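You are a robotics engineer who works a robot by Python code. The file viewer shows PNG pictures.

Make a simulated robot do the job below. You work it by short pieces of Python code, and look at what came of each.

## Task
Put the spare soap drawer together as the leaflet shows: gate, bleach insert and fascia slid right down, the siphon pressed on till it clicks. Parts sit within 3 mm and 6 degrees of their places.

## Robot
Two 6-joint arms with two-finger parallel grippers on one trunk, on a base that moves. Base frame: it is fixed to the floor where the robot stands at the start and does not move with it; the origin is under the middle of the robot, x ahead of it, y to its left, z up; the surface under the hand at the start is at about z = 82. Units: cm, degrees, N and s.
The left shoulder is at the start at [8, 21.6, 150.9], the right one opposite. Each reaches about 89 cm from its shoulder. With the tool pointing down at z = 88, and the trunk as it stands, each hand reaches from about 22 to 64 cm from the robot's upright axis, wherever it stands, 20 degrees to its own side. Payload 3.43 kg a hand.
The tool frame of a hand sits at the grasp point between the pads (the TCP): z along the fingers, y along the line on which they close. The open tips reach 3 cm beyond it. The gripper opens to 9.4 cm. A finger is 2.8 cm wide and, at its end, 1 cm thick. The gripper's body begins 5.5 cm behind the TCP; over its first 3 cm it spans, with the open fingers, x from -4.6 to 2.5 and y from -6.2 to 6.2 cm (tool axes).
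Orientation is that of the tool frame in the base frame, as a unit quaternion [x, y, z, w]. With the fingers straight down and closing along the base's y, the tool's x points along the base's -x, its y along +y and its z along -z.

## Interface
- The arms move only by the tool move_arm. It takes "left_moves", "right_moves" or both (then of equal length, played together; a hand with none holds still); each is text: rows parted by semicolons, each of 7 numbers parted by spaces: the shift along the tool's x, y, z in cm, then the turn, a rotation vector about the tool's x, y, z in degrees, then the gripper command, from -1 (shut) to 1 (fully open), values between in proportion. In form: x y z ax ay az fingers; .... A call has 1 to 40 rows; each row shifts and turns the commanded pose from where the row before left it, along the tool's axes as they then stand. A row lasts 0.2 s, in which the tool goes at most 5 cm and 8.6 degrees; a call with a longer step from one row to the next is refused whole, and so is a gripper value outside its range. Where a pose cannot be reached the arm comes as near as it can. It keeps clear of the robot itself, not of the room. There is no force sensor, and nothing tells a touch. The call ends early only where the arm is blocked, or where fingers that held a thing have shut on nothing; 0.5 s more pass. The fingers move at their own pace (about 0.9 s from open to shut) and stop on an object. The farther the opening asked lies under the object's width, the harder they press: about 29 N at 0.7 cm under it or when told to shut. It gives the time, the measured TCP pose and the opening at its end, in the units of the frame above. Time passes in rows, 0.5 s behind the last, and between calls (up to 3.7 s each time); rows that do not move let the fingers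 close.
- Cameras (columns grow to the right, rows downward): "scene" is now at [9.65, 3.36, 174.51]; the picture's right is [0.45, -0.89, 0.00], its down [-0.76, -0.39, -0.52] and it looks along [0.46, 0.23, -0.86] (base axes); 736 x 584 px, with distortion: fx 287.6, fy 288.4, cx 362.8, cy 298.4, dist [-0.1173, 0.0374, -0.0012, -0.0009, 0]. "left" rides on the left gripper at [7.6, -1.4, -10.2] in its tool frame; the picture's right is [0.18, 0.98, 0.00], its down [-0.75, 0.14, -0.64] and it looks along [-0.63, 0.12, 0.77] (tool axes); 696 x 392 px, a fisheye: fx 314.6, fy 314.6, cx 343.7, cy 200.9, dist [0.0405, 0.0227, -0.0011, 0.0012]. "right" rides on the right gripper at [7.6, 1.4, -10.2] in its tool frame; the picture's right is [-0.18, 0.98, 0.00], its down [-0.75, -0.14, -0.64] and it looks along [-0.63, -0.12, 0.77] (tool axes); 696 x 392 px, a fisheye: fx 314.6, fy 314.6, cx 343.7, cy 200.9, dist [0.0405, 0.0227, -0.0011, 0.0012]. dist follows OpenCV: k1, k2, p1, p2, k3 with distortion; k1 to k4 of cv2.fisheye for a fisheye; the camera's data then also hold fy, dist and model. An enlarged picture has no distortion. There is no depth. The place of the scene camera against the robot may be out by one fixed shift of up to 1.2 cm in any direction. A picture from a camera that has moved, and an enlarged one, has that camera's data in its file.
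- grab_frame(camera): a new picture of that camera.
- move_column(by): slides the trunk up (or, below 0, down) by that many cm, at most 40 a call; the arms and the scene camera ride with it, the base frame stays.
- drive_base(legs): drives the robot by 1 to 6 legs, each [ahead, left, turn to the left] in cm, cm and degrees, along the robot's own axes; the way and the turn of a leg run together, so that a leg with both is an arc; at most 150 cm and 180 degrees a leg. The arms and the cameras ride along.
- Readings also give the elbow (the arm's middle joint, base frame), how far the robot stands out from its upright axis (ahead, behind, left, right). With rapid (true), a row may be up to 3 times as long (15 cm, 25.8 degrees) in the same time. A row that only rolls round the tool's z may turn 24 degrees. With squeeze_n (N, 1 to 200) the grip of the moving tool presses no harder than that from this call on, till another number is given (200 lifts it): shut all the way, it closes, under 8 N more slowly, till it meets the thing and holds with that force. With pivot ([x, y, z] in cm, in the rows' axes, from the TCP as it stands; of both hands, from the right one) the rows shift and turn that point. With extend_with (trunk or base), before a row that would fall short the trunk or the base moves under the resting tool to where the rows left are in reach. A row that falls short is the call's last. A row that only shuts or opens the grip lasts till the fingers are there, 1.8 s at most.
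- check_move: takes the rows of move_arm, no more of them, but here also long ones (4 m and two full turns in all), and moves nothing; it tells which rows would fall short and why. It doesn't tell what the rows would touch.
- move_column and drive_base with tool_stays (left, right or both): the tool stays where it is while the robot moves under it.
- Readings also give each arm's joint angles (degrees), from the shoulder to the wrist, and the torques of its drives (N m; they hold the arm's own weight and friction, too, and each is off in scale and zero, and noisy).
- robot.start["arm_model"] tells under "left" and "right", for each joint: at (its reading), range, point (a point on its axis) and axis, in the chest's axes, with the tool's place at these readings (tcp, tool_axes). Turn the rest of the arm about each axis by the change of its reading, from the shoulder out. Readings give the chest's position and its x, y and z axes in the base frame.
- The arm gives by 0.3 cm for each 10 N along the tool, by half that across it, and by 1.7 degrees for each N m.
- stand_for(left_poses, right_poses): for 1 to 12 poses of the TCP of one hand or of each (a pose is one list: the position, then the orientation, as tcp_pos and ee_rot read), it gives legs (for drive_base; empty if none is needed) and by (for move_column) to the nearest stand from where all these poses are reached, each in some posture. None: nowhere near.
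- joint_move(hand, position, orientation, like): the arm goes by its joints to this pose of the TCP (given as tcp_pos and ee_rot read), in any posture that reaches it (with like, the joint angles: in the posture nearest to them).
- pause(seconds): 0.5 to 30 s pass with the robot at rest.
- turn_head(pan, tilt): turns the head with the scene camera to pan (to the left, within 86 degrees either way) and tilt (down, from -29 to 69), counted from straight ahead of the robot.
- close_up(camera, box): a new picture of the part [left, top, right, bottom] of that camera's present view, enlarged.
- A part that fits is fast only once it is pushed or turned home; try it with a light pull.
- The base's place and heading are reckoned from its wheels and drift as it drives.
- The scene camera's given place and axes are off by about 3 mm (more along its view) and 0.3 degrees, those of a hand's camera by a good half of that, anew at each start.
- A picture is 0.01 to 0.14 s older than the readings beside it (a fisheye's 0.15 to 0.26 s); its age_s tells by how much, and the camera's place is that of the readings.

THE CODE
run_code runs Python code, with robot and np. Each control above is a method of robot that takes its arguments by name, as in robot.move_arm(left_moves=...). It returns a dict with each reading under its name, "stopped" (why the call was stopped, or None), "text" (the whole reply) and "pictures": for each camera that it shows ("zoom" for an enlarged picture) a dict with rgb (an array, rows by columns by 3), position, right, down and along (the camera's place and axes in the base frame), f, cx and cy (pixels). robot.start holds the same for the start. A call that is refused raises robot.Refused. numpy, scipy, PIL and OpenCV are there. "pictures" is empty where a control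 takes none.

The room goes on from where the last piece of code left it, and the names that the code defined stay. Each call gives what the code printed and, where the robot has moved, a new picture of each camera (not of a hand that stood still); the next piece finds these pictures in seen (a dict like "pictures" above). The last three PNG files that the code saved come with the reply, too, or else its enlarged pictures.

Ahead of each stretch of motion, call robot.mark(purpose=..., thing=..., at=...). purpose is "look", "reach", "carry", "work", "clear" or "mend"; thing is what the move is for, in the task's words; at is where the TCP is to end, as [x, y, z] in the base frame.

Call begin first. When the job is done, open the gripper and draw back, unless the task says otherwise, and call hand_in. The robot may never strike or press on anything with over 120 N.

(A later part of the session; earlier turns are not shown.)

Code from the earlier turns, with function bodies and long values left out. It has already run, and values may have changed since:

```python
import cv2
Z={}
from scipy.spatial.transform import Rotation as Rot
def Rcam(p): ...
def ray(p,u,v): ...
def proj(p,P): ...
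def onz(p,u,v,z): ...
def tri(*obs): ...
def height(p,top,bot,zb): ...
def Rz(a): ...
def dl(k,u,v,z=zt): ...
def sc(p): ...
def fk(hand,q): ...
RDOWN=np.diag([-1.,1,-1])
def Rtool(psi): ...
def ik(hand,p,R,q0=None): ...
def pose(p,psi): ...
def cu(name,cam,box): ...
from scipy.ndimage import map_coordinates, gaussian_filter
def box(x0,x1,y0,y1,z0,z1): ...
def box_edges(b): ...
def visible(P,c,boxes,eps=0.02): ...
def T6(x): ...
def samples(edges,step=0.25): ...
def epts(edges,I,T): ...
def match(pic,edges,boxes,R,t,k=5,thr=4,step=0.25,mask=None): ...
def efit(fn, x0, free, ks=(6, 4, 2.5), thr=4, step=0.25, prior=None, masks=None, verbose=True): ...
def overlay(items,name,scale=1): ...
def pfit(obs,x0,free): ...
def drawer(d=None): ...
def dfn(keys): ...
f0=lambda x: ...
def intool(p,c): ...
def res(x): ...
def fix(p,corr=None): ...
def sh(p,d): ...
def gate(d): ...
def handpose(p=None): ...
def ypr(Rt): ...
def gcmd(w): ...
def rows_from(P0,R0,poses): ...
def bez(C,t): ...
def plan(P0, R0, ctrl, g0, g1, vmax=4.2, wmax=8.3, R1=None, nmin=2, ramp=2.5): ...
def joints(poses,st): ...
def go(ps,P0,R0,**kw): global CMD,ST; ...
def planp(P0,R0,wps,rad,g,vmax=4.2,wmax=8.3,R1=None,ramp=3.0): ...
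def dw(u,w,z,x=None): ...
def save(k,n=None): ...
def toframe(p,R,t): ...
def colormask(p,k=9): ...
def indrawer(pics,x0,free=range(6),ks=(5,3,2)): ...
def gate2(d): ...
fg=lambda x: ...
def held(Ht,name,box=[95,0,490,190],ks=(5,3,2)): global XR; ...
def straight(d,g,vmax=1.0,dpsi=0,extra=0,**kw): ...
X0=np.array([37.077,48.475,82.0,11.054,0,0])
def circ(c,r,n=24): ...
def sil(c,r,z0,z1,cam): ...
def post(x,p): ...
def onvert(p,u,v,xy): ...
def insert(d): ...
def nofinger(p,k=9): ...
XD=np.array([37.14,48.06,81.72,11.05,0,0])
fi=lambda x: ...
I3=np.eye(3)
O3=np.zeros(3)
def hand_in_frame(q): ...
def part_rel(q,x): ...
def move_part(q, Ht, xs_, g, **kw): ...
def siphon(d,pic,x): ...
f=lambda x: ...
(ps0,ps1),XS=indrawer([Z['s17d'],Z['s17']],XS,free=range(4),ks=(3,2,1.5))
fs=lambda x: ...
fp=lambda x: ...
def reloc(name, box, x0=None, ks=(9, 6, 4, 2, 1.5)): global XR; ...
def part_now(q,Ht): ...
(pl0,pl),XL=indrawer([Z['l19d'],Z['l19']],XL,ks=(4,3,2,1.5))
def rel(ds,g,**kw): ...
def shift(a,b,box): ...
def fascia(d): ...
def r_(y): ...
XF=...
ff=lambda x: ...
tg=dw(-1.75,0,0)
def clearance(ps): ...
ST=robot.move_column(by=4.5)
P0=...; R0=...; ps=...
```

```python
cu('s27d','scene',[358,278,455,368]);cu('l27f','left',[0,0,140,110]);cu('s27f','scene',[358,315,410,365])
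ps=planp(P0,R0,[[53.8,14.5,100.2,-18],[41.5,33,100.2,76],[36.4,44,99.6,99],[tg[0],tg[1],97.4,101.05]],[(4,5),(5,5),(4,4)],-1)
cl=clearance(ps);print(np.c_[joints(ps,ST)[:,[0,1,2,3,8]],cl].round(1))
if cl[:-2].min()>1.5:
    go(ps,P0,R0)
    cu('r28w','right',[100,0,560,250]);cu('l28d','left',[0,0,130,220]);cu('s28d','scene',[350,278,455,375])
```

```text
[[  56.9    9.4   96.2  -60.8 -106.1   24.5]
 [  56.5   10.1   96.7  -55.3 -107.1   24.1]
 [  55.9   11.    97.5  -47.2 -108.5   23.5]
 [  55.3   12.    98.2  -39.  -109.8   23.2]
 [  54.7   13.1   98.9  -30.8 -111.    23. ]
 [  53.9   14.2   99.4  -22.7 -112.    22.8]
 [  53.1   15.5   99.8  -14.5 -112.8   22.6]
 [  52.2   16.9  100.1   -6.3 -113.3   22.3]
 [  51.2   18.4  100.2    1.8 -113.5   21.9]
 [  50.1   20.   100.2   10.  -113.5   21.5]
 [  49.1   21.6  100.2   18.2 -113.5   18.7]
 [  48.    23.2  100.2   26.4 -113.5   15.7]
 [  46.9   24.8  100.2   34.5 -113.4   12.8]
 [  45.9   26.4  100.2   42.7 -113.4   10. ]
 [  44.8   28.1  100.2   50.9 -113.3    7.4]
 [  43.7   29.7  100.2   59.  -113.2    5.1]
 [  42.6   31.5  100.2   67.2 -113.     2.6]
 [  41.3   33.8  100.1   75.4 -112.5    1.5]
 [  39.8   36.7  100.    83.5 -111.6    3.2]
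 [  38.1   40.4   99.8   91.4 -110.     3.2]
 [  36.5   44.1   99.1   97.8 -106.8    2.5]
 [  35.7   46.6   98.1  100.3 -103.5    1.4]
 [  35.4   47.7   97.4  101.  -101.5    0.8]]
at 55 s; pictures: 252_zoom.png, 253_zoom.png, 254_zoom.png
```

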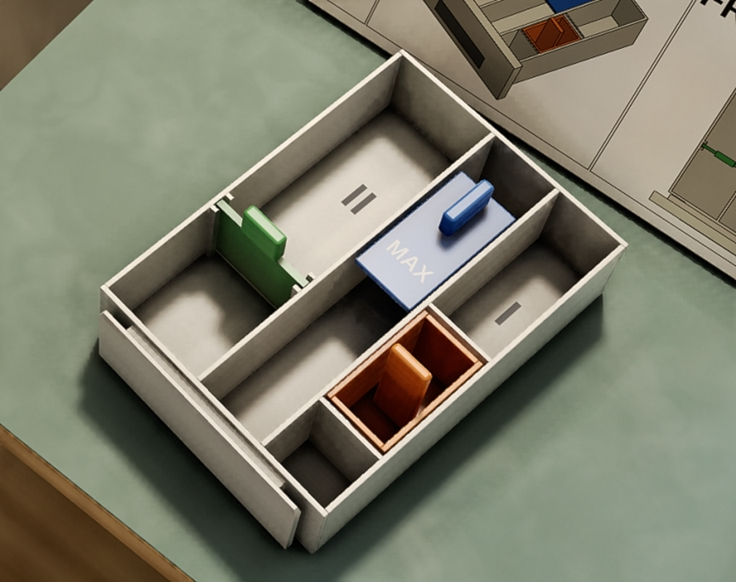

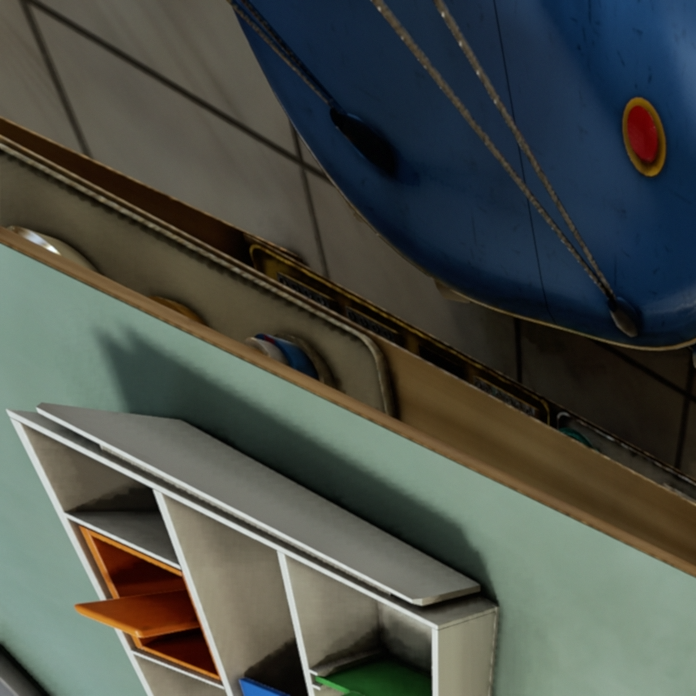

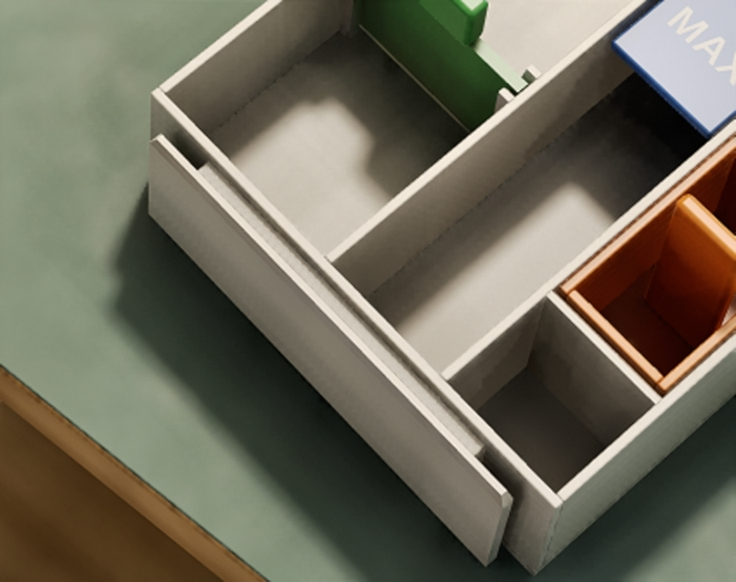

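```python
ps=planp(P0,R0,[[53.6,14.3,100.2,-16],[40.8,32,100.2,80],[36.4,44,99.6,99.5],[tg[0],tg[1],97.4,101.05]],[(4,5),(5,5),(4,4)],-1)
cl=clearance(ps);print(cl.round(1))
if cl[:-2].min()>1.5:
    go(ps,P0,R0)
    cu('r28w','right',[100,0,560,250]);cu('l28d','left',[0,0,130,220]);cu('s28d','scene',[350,278,455,375])
```

```text
[24.5 24.1 23.7 23.4 23.3 23.2 23.1 22.9 22.8 22.5 20.4 17.6 14.7 12.1  9.5  7.2  5.   3.4  2.5  3.3  3.2  2.4  1.4  0.8]
t 60.4 stopped None | cmd [35.42 47.72 97.4 ] [101.05   0.     0.  ] | cam [35.44 47.97 97.42] [100.6    0.22   0.13] | read [35.54, 47.9, 97.62] w 1.37 chest [8.25, 14.36, 147.86] tq [-0.32, 17.05, -0.79, 6.7, 0.01, 0.04, -0.22]
at 60 s; pictures: scene, right, 258_zoom.png, 259_zoom.png, 260_zoom.png
```

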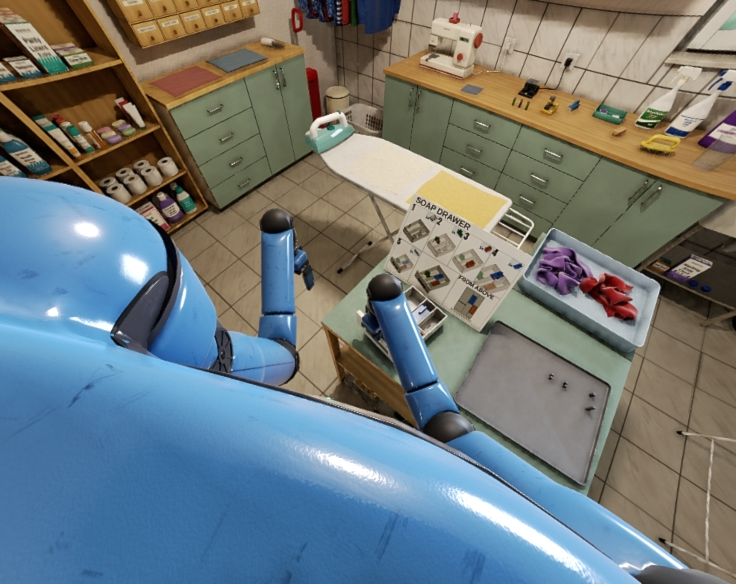

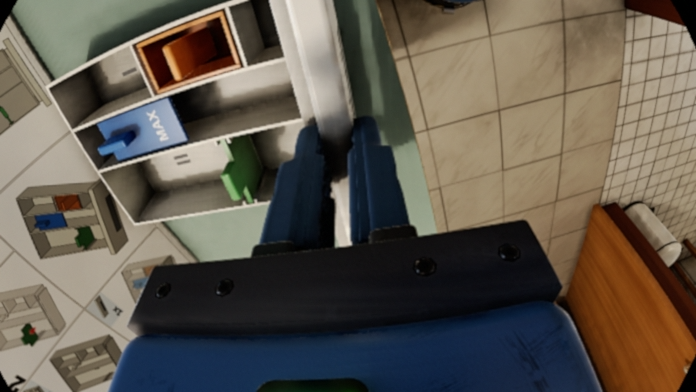

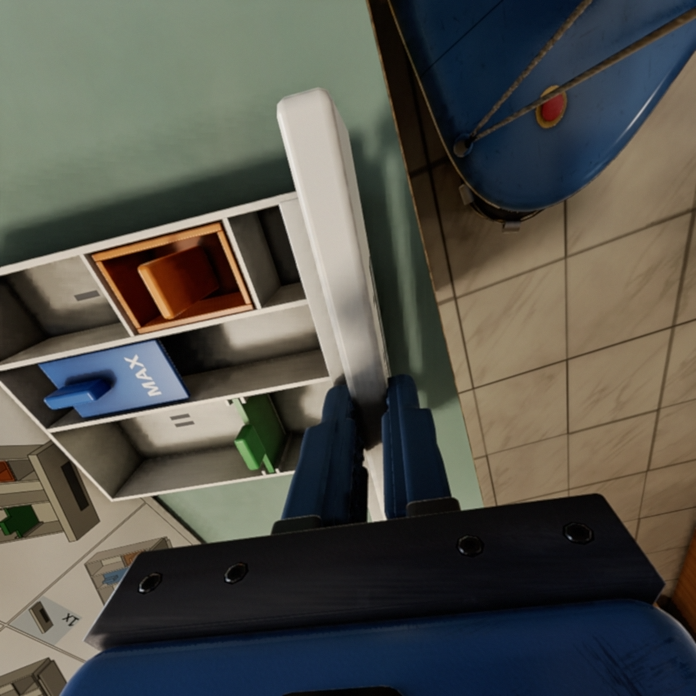

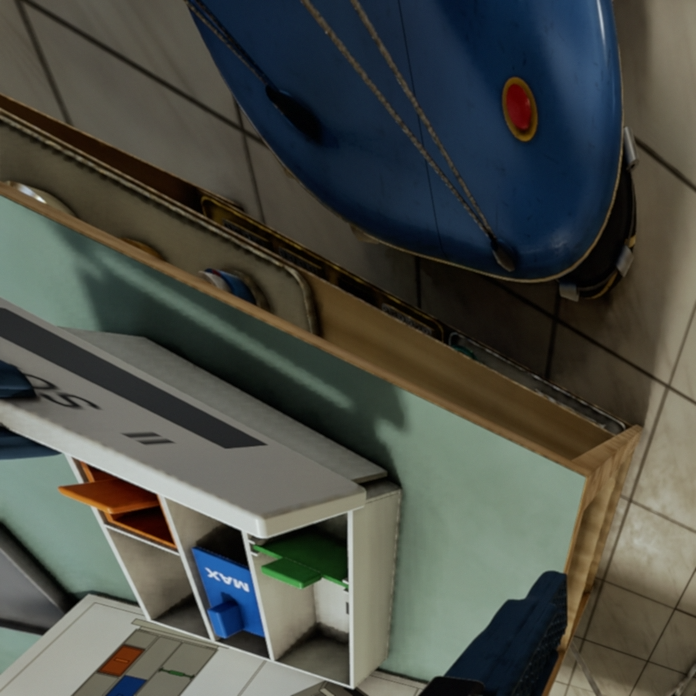

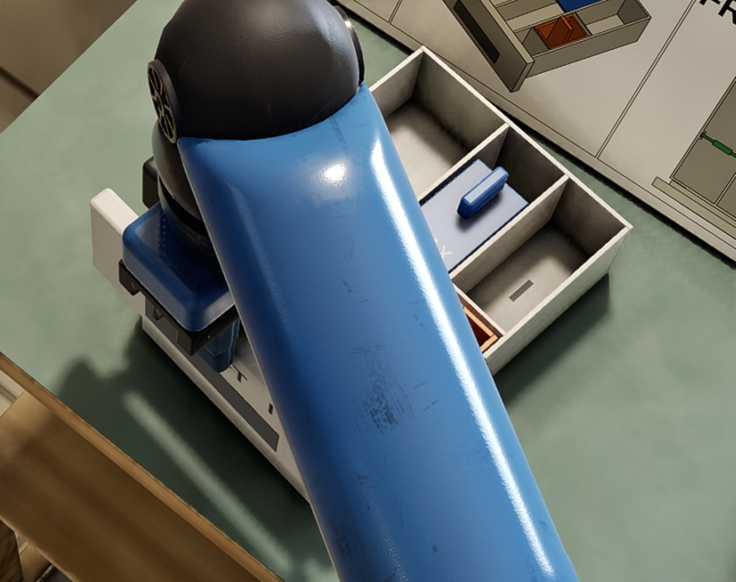

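```python
cu('r28d','right',[35,0,380,240]);cu('r28','right',[230,0,450,240]);cu('l28f','left',[0,20,135,130]);cu('s28f','scene',[352,305,412,365])
OCC=[box(-2.7,0.2,-9.8,9.8,6.2,14)]
def drawerT(T=None):
    E,B=drawer();u0,u1,hw,h=TT if T is None else T
    E=E+[(np.array([u0,-hw,0.]),np.array([u0,hw,0.]))]+[(np.array([u,y,0.]),np.array([u,y,h])) for u in (u0,u1) for y in (-hw,hw)]
    return E,B
TT=np.array([-0.93,-0.53,7.1,4.7])
def indrawer2(pics,x0,free=range(6),ks=(3,2,1.5),occ=True):
    ps_=[dict(p,mask=colormask(p,5)) for p in pics]
    E,B=drawerT();B=B+(OCC if occ else [])
    x=efit(lambda x:[(p,E,B,*T6(x)) for p in ps_],x0,free,ks=ks,step=0.15);print(' drawer',x)
    return [toframe(p,*T6(x)) for p in pics],x
# rail dimensions from unoccluded views
p=Z['s27d'];x0=pfit([(p,(0,7.97,5.7),(99,288)),(p,(21.93,7.97,5.7),(403,50)),(p,(0,-7.97,5.7),(327,515)),(p,(21.93,-7.97,5.7),(629,244))],XS,range(4))
(sa,sb_),XS=indrawer([Z['s27d'],Z['s27f']],x0,ks=(2,1.5))
p=Z['l27d'];x0=pfit([(p,(0,7.97,5.7),(354,505)),(p,(21.93,7.97,5.7),(355,692)),(p,(0,-7.97,5.7),(4,331)),(p,(0.28,1.05,5.7),(227,447))],XL,range(4))
(la,lb),XL=indrawer([Z['l27d'],Z['l27f']],x0,ks=(2,1.5))
views=[sa,sb_,la,lb,toframe(Z['d_a'],*T6(X0)),toframe(Z['d_b'],*T6(X0))]
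TT=efit(lambda x:[(p,drawerT(x)[0][-5:],drawer()[1][:-2]+[box(x[0],x[1],-x[2],x[2],0,5.2)],I3,O3) for p in views],TT,range(3),ks=(4,2,1.5),thr=2,step=0.1);print('rail',TT)
p=fix(Z['r28w']);x0=pfit([(p,(21.93,7.97,5.7),(110,501)),(p,(11.925,-7.69,5.7),(81,255)),(p,(4.0,-7.69,5.7),(228,217)),(p,(4.0,-3.58,5.7),(262,308))],XD,range(4))
(ra,rb,rc),XR=indrawer2([fix(Z['r28w']),fix(Z['r28d']),fix(Z['r28'])],x0)
(la,lb),XL=indrawer2([Z['l28d'],Z['l28f']],XL)
(sa,sb_),XS=indrawer2([Z['s28d'],Z['s28f']],XS,free=range(4))
E,B=drawerT()
overlay([(p,E,B+OCC,I3,O3) for p in (rb,lb)],'o24.png');overlay([(p,E,B+OCC,I3,O3) for p in (rc,sb_)],'o25.png')
print(hand_in_frame(ra)[0],ypr(hand_in_frame(ra)[1]))
```

```text
pt res [ 2.4 -0.5 -0.8 -1.3 -1.2  1.6 -0.3 -0.1]
n [1745, 694] med|r| 0.22
 drawer [37.37 49.34 82.65 10.8  -0.05 -0.19]
pt res [ 0.2  1.1  0.5 -1.  -0.1  0.1 -0.3 -0.6]
n [1356, 698] med|r| 0.3
 drawer [37.24 48.35 81.87 10.66  0.11  0.06]
n [118, 201, 146, 258, 31, 126] med|r| 0.38
rail [-0.91 -0.51  6.99  4.7 ]
pt res [ 0.9 -0.5 -0.8 -0.8  0.   0.6  0.3  0.5]
n [1056, 1259, 269] med|r| 0.25
 drawer [36.98 48.42 81.76 11.1   0.09  0.2 ]
n [1062, 426] med|r| 0.31
 drawer [37.66 47.91 81.51 10.7  -0.65  0.02]
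n [841, 181] med|r| 0.25
 drawer [37.63 49.5  82.17 10.8  -0.05 -0.19]
[-1.65 -0.12 15.65] [89.5   0.02  0.22]
at 60 s; pictures: o24.png, o25.png
```

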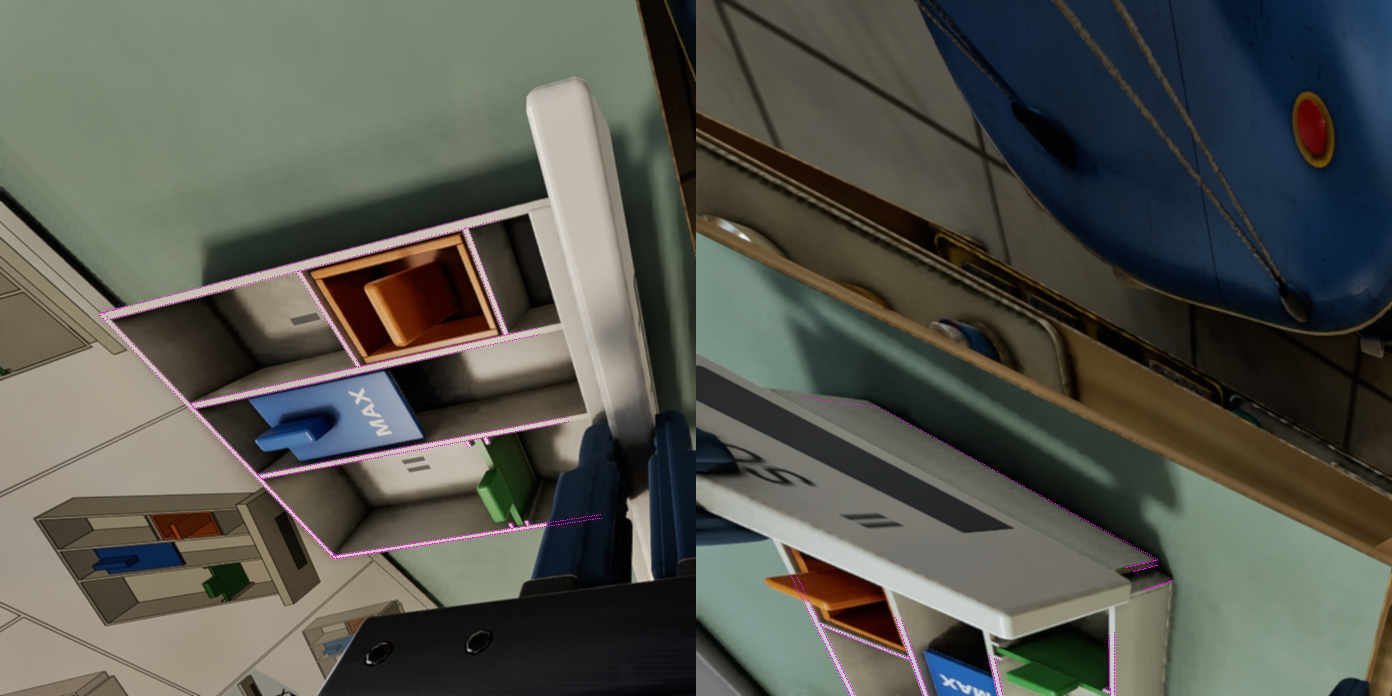

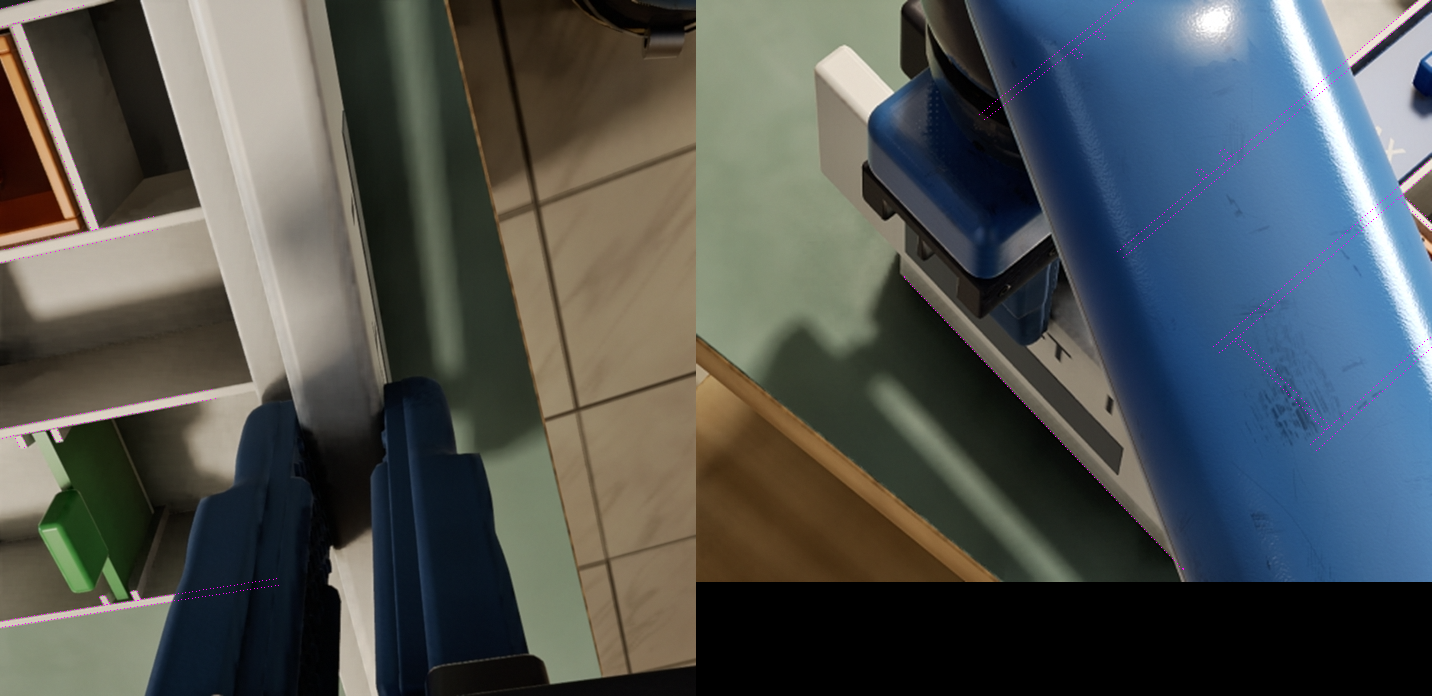

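```python
XS27=np.array([37.37,49.34,82.65,10.8,-0.05,-0.19]);XL27=np.array([37.24,48.35,81.87,10.66,0.11,0.06])
(S27,_),XS27=indrawer([Z['s27d'],Z['s27f']],XS27,ks=(1.5,));(L27,_),XL27=indrawer([Z['l27d'],Z['l27f']],XL27,ks=(1.5,))
def like(p,ref):
    q=dict(p)
    for k in ('position','right','down','along'): q[k]=ref[k]
    return q
def anchored(pics,ref,occ):
    qs=[like(p,ref) for p in pics];qm=[dict(q,mask=colormask(q,5)) for q in qs];E,B=drawerT()
    x=efit(lambda x:[(q,E,B+occ,*T6(x)) for q in qm],np.zeros(6),range(3),ks=(2.5,2,1.5),step=0.15,prior=lambda x:np.tile(x[:3]*3,30));print(' shift',x)
    return [toframe(q,*T6(x)) for q in qs]
print(shift(Z['l27d'],Z['l28d'],(150,560,290,680)),shift(Z['l27d'],Z['l28d'],(330,560,420,696)),shift(Z['l27d'],Z['l28d'],(540,400,660,520)))
la,lb=anchored([Z['l28d'],Z['l28f']],L27,OCC);sa,sb_=anchored([Z['s28d'],Z['s28f']],S27,OCC)
def rbox_sil(b,r,cam):
    E=[]
    for ax in range(3):
        o=[i for i in range(3) if i!=ax]
        for i in (0,1):
            for j in (0,1):
                sg=np.array([2*i-1,2*j-1.]);c=np.array([b[i,o[0]],b[j,o[1]]])-sg*r;d=cam[o]-c;Dn=np.linalg.norm(d);a0=np.arctan2(d[1],d[0]);da=np.arccos(min(1,r/Dn));nn=None
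                for a in (a0-da,a0+da):
                    n_=np.array([np.cos(a),np.sin(a)])
                    if (n_*sg>=0).all(): nn=n_
                p=np.zeros(3);p[o]=c if nn is None else c+r*nn;q=p.copy();p[ax]=b[0,ax]+r;q[ax]=b[1,ax]-r;E.append((p,q))
    return E
def fascia2(d,pic,x,extra=[]):
    hw,T,H,r,gw,D,GH,pw_,p0,p1=d;R,t=T6(x);cam=(np.array(pic['position'])-t)@R
    b=box(-T,0,-hw,hw,0,H);E=rbox_sil(b,r,cam)
    V=[np.array([-T-0.005,y,z]) for y,z in ((-pw_,p0),(pw_,p0),(pw_,p1),(-pw_,p1))];E+=[(V[i],V[(i+1)%4]) for i in range(4)]
    E+=[(np.array([D,-gw,GH-0.08]),np.array([D,gw,GH-0.08]))]+[(np.array([0,y,GH-0.03]),np.array([D,y,GH-0.03])) for y in (-gw,gw)]+[(np.array([D,y,0.2]),np.array([D,y,GH-0.1])) for y in (-gw,gw)]
    k=r*0.4
    return (pic,E,[box(-T+k,-k,-hw+k,hw-k,k,H-k),box(-T,0,-hw+r*1.2,hw-r*1.2,r*1.2,H-r*1.2)]+extra,R,t)
F2=np.array([9.47,1.38,7.25,0.2,7.58,0.92,5.8,5.0,1.5,3.2])
FING=[box(-2.7,1.3,-1.5,1.5,6.0,16),box(-7,5.6,-2.6,4.7,14.5,20)]
ff=lambda x:[fascia2(x[6:16],p,x,FING) for p in (ra,rb,rc,la,lb,sb_)]
xi_=np.r_[-0.96,-0.12,6.45,-0.5,0,0]
def onu(p,u,v,U):
    o,d=ray(p,u,v);return o+d*(U-o[0])/d[0]
print([onu(lb,*uv,-2.33) for uv in ((317,528),(268,533))],[onu(sb_,*uv,-2.38) for uv in ((421,475),(426,451))])
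it=ff(np.r_[xi_,F2]);overlay([it[1],it[4]],'o26.png');overlay([it[2],it[5]],'o27.png')
```

```text
n [1740, 686] med|r| 0.21
 drawer [37.37 49.34 82.64 10.8  -0.04 -0.2 ]
n [1362, 688] med|r| 0.29
 drawer [37.26 48.31 81.84 10.57 -0.01  0.16]
[-1.22 -1.14] [-1.05 -0.94] [-0.48 -0.67]
n [965, 339] med|r| 0.27
 shift [-0.05 -0.1  -0.02  0.    0.    0.  ]
n [748, 88] med|r| 0.12
 shift [ 0.04  0.   -0.07  0.    0.    0.  ]
[array([-2.33,  4.92,  7.57]), array([-2.33,  4.93,  9.86])] [array([-2.38, -4.74,  7.29]), array([-2.38, -4.74,  9.38])]
at 60 s; pictures: o26.png, o27.png
```

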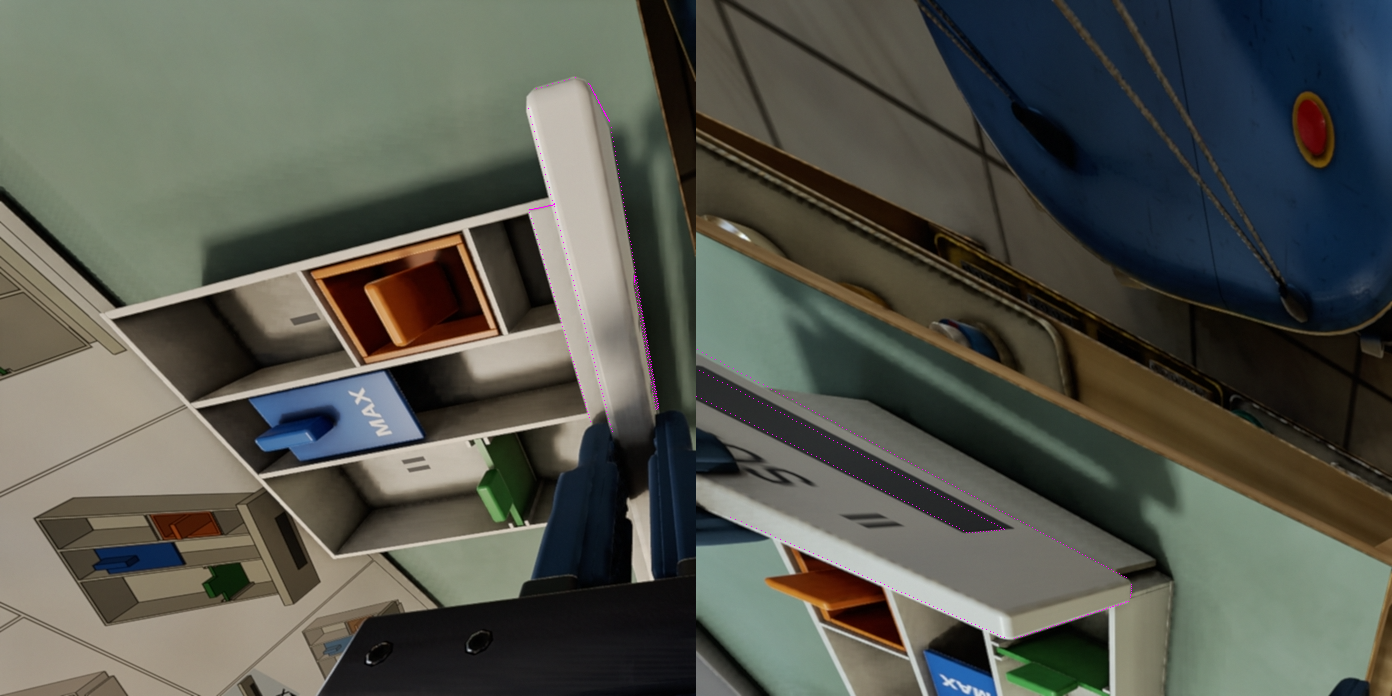

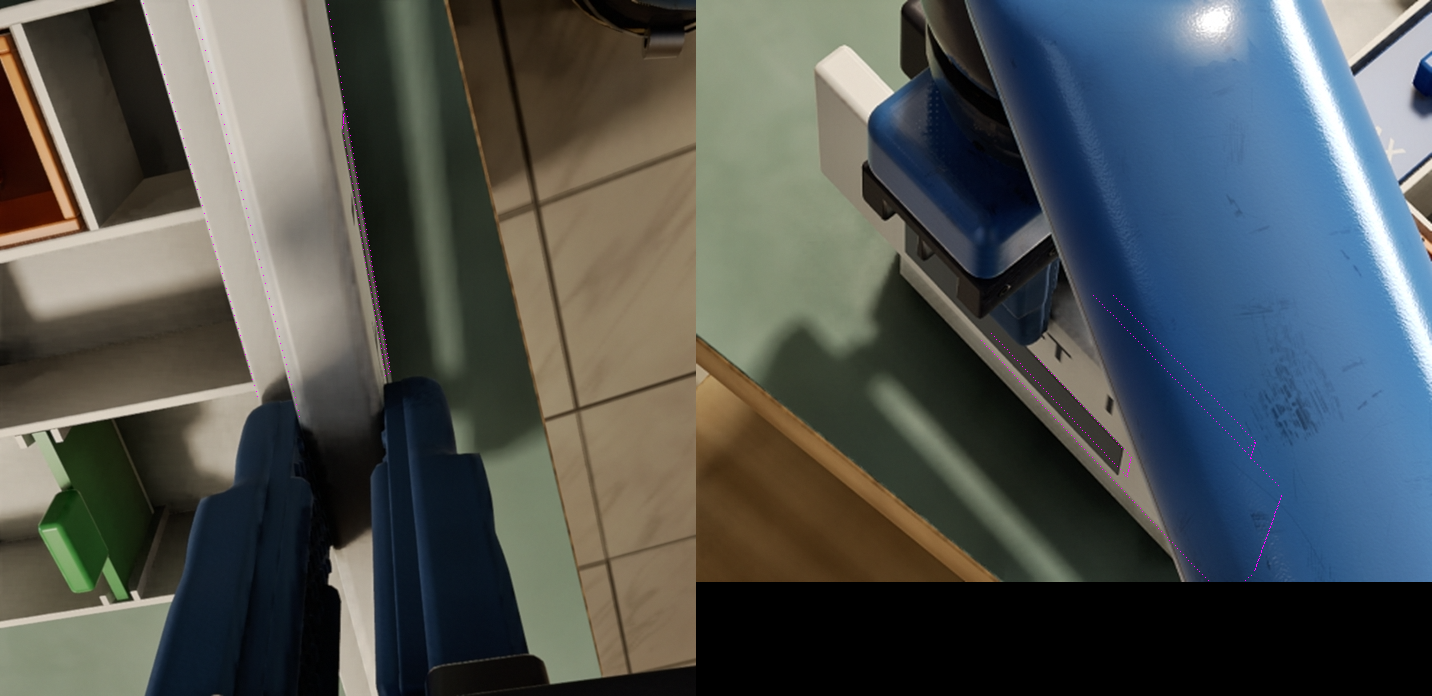

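```python
FING=[box(-2.7,1.3,-1.5,1.5,6.0,16)]
def nodark(p):
    q=nofinger(p);return q
V_=[nofinger(p) for p in (ra,rb,rc,la,lb,sb_)]
V_[-1]['mask'][150:330,150:380]=False
p3f=fix(Z['r3_fascia']);p24=nofinger(fix(Z['r24w']));p24b=nofinger(fix(Z['r24']))
F2=np.array([9.47,1.38,7.25,0.2,7.58,0.92,5.8,4.8,1.05,3.25])
ff=lambda x:[fascia2(x[6:16],p,x,FING) for p in V_]+[fascia2(x[6:16],p3f,x[16:22])]+[fascia2(x[6:16],p,x[22:28]) for p in (p24,p24b)]
x=np.r_[xi_,F2,XF,56.64,8.78,82.29,206.45,0,0]
w=np.array([3,100,3,10,3,10,3,1,1,1.])
xf=efit(ff,x,range(26),ks=(6,4,3,2),thr=1.5,step=0.12,prior=lambda x:np.r_[(x[6:16]-F2)*w*2,x[20:22]*2]);print(xf[:6],xf[6:16],xf[16:])
F_t=part_rel(ra,xf[:6]);print(F_t[0],Rot.from_matrix(Rz(90)@RDOWN@F_t[1]).as_euler('xyz',degrees=True))
it=ff(xf);overlay([it[1],it[4]],'o26.png');overlay([it[6],it[5]],'o27.png')
```

```text
n [389, 395, 259, 405, 405, 175, 640, 845, 656] med|r| 0.24
[-0.9  -0.01  6.6   0.06  0.19 -0.66] [9.54 1.45 7.35 0.26 7.71 0.89 5.76 5.04 0.96 3.34] [ 56.43   8.41  82.   206.84   0.56   0.55  56.58   8.7   82.25 206.6    0.     0.  ]
[-0.15 -0.75  9.05] [ 0.41 -0.68  0.56]
at 60 s; pictures: o26.png, o27.png
```

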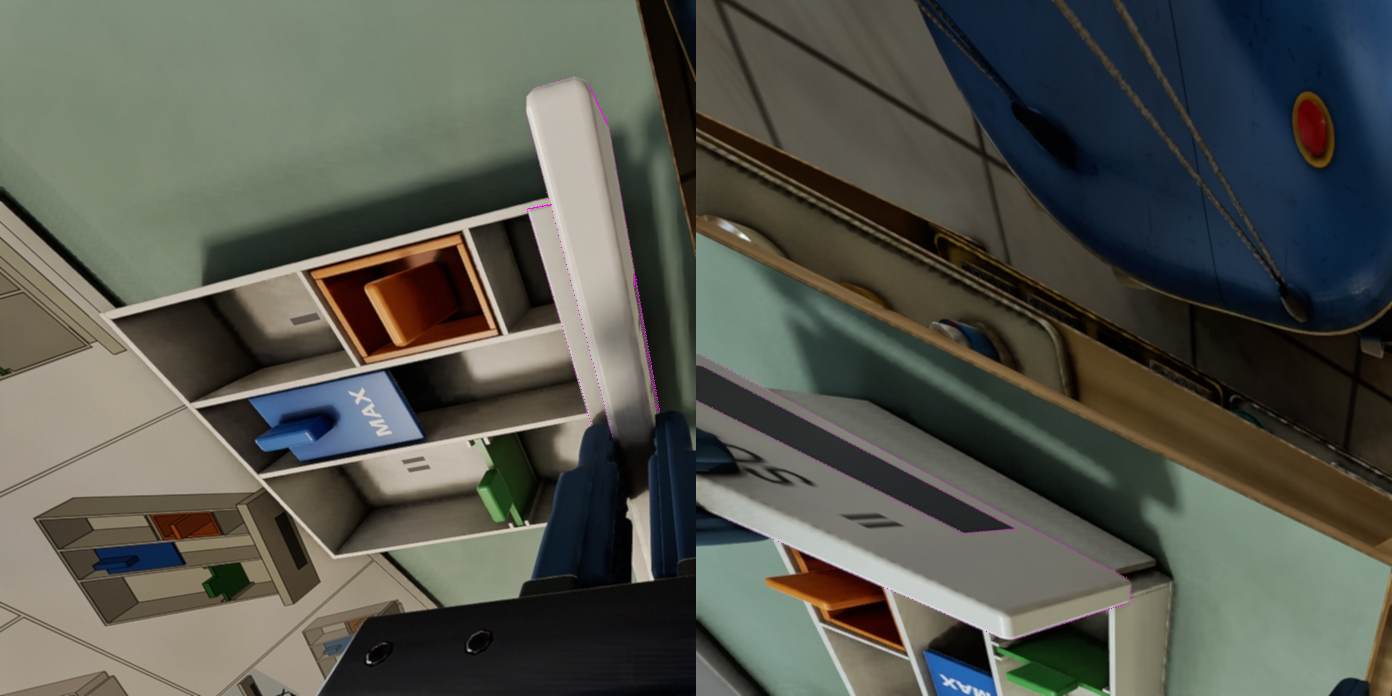

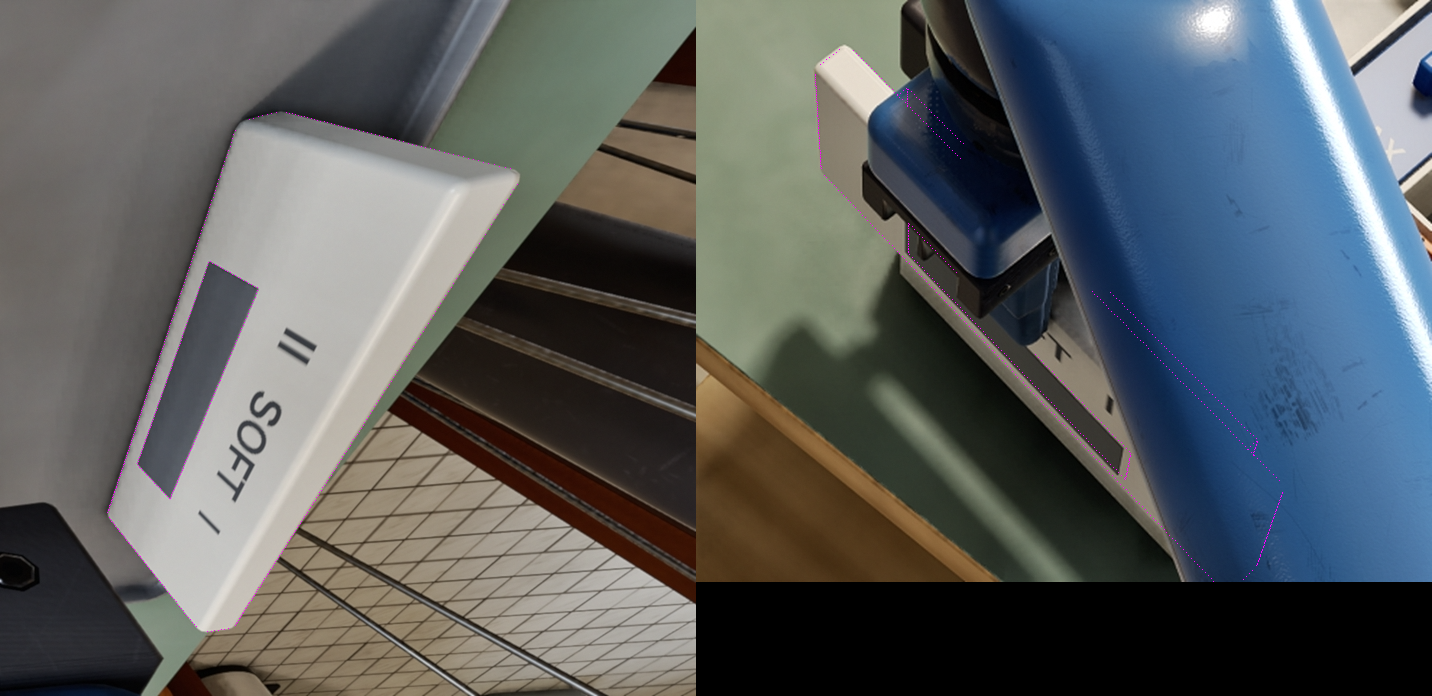

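```python
Ph,Rh=hand_in_frame(ra)
Ed,Bd=drawerT()
RM=[dict(p,mask=colormask(p,5)) for p in (ra,rb)];LM=[dict(p,mask=colormask(p,5)) for p in (la,lb)];SM=[dict(p,mask=colormask(p,5)) for p in (sa,sb_)]
for p in SM+[V_[-1]]:
    h=cv2.cvtColor(p['rgb'],cv2.COLOR_RGB2HSV);bad=((h[...,0]>95)&(h[...,0]<125)&(h[...,1]>60)).astype(np.uint8)
    bad=cv2.morphologyEx(cv2.morphologyEx(bad,cv2.MORPH_OPEN,np.ones((5,5),np.uint8)),cv2.MORPH_CLOSE,np.ones((61,61),np.uint8));p['mask']=p['mask']&(cv2.dilate(bad,np.ones((7,7),np.uint8))==0)
def mv(p,d): return toframe(p,*T6(d))
def fj(x):
    dR,dL,dS=x[28:34],x[34:40],x[40:46];cams=[dR]*3+[dL]*2+[dS]
    return ([fascia2(x[6:16],mv(p,d),x,FING) for p,d in zip(V_,cams)]+[fascia2(x[6:16],p3f,x[16:22])]+[fascia2(x[6:16],p,x[22:28]) for p in (p24,p24b)]
      +[(mv(p,d),Ed,Bd+OCC,I3,O3) for p,d in zip(RM+LM+SM,[dR,dR,dL,dL,dS,dS])])
def pri(x):
    t,R=part_rel(mv(ra,x[28:34]),x[:6]);e=Rot.from_matrix(Rz(90)@RDOWN@R).as_euler('xyz',degrees=True);Rf,tf=T6(x);T=x[7]
    pts=np.concatenate([proj(mv(sb_,x[40:46]),Rf@[-T,-x[13],z]+tf)[0]-uv for z,uv in ((x[14],(421,475)),(x[15],(426,451)))])
    return np.r_[(x[6:16]-F2)*w*2,x[20:22]*2,np.tile(np.r_[e[1]*2,e[2]*2,(t[1]+T/2)*15,(T-1.4)*15],30),np.tile(pts*0.4,10)]
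for p in V_+RM+LM+SM+[p3f,p24,p24b]: p['sm']=gaussian_filter(p['rgb'].astype(float),(0.7,0.7,0))
x=np.r_[-0.96,-0.08,6.5,-0.4,0,0,9.47,1.4,7.3,0.24,7.62,0.9,5.78,4.95,0.98,3.3,xf[16:28],np.zeros(18)]
xj=efit(fj,x,[i for i in range(46) if i not in (26,27)],ks=(4,3,2),thr=1.5,step=0.2,prior=pri);print(xj[:6],xj[6:16],xj[16:28],xj[28:].reshape(3,6),sep='\n')
F_t=part_rel(mv(ra,xj[28:34]),xj[:6]);print(F_t[0],Rot.from_matrix(Rz(90)@RDOWN@F_t[1]).as_euler('xyz',degrees=True))
it=fj(xj);overlay([it[1],it[10],it[4],it[12]],'o26.png');overlay([it[13],it[5],it[14]],'o27.png')
```

```text
code66:20: RuntimeWarning: invalid value encountered in arccos
  sg=np.array([2*i-1,2*j-1.]);c=np.array([b[i,o[0]],b[j,o[1]]])-sg*r;d=cam[o]-c;Dn=np.linalg.norm(d);a0=np.arctan2(d[1],d[0]);da=np.arccos(min(1,r/Dn));nn=None
n [232, 236, 149, 248, 248, 110, 361, 497, 389, 789, 943, 821, 322, 608, 96] med|r| 0.26
[-0.94 -0.02  6.38 -0.11  0.83 -0.18]
[9.44 1.42 7.37 0.16 7.63 0.8  6.34 4.81 0.91 3.34]
[ 56.36   8.38  81.97 206.4    0.13  -0.31  56.57   8.77  82.34 206.61   0.     0.  ]
[[ 0.03  0.   -0.03  0.01  0.03 -0.03]
 [ 0.36 -0.33 -0.28  0.13 -0.56 -0.06]
 [ 0.33  0.12 -0.68  0.07  0.26 -0.6 ]]
[-0.15 -0.74  9.3 ] [ 1.08 -0.23  0.41]
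at 60 s; pictures: o26.png, o27.png
```

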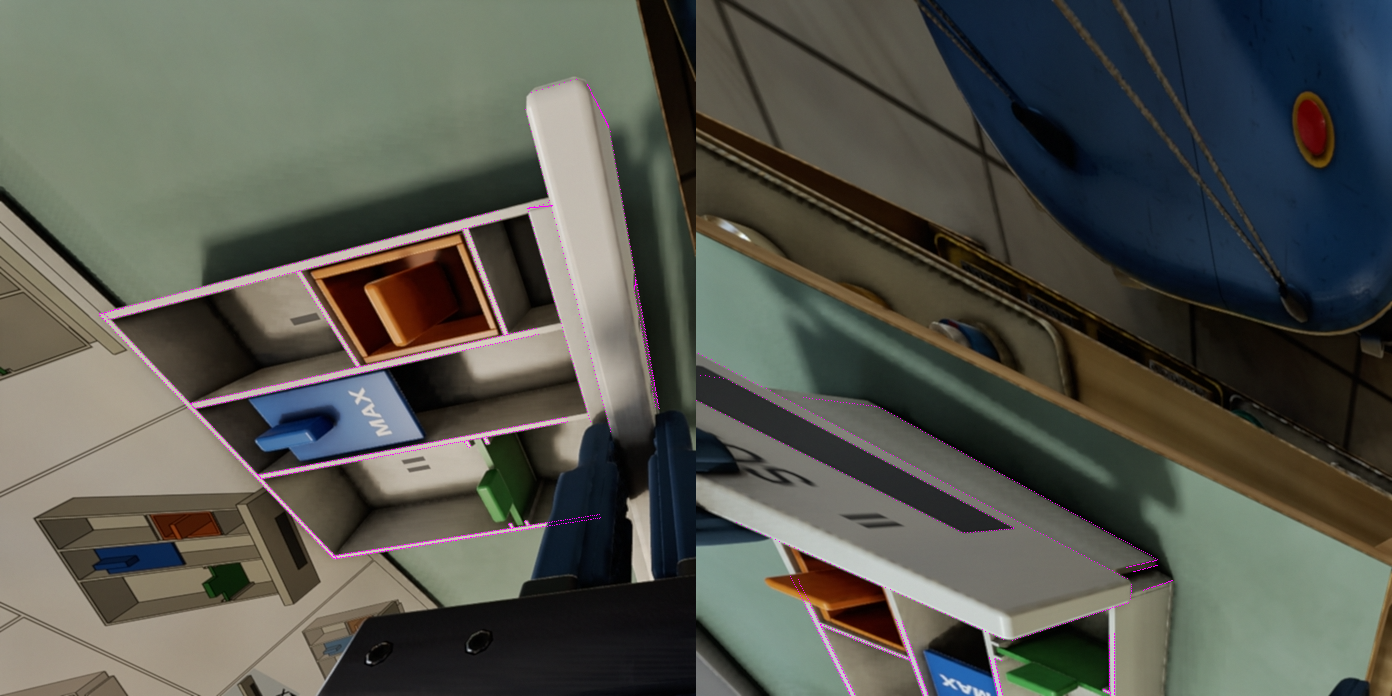

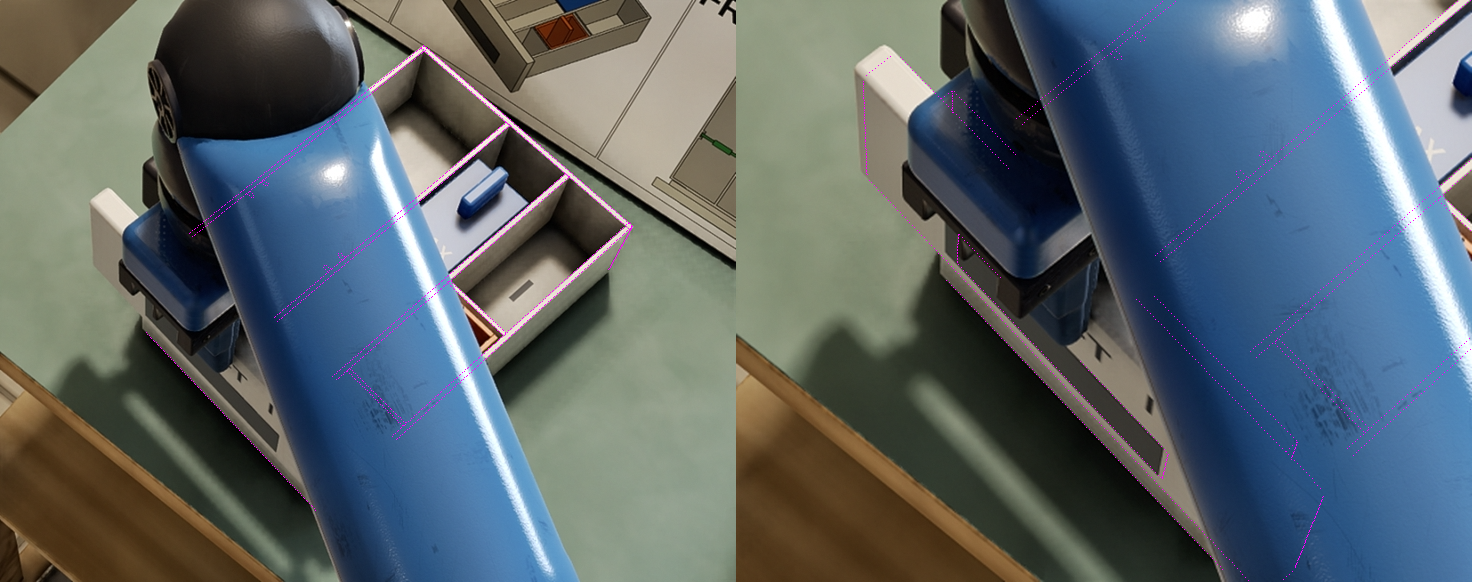

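```python
S27f=like(Z['s27f'],S27);L27f=like(Z['l27f'],L27);da=toframe(Z['d_a'],*T6(X0));db=toframe(Z['d_b'],*T6(X0))
print('rail bot L',tri((S27f,149,213),(L27f,480,584),(db,398,40)))
print('rail bot R',tri((S27f,485,566),(L27f,178,419)))
print('rail shoulder L',tri((S27f,151,142),(L27f,422,597),(db,505,53)))
print('rail shoulder R',tri((S27f,503,512),(L27f,41,403),(da,118,13)))
print('rail top L back',tri((S27f,161,134),(db,492,76)))
print('rail top R back',tri((S27f,507,490),(da,132,40)))
print('drawer bot FL',tri((L27f,498,606),(db,418,94)),'top',tri((S27f,151,94),(L27f,438,625),(db,551,119)))
print('neck',tri((S27f,208,164),(db,403,114)),tri((S27f,484,446),(da,222,86)))
def rail(x):
    u0,u1,hw,z0,z1=x
    return [(np.array([u0,-hw,z0]),np.array([u0,hw,z0]))]+[(np.array([u,y,z0]),np.array([u,y,z1])) for u in (u0,u1) for y in (-hw,hw)]+[(np.array([u0,y,z]),np.array([u1,y,z])) for z in (z0,z1) for y in (-hw,hw)]
fr_=lambda x:[(p,rail(x),drawer()[1][:-2]+[box(x[0],x[1],-x[2],x[2],x[3],x[4])],I3,O3) for p in (S27f,L27f,da,db,S27,L27)]
RL=efit(fr_,[-0.93,-0.53,7.0,0.45,5.2],range(5),ks=(5,3,2),thr=1.5,step=0.08);print(RL)
overlay(fr_(RL)[:2],'o28.png');overlay(fr_(RL)[2:4],'o29.png')
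```

```text
rail bot L (array([-0.92,  6.99,  0.52]), [0.03, 0.03, 0.04])
rail bot R (array([-0.94, -6.99,  0.62]), [0.01, 0.01])
rail shoulder L (array([-0.9 ,  6.97,  5.28]), [0.05, 0.06, 0.03])
rail shoulder R (array([-0.92, -7.02,  5.3 ]), [0.08, 0.06, 0.05])
rail top L back (array([-0.56,  6.86,  5.45]), [0.04, 0.04])
rail top R back (array([-0.62, -6.78,  5.7 ]), [0.02, 0.02])
drawer bot FL (array([0.03, 7.91, 0.18]), [0.03, 0.03]) top (array([0.01, 7.97, 5.65]), [0.03, 0.01, 0.03])
neck (array([-0.04,  5.52,  5.13]), [0.05, 0.05]) (array([-0.07, -5.46,  5.25]), [0.01, 0.01])
n [361, 367, 52, 169, 355, 365] med|r| 0.25
[-0.92 -0.51  6.99  0.48  5.32]
at 60 s; pictures: o28.png, o29.png
```

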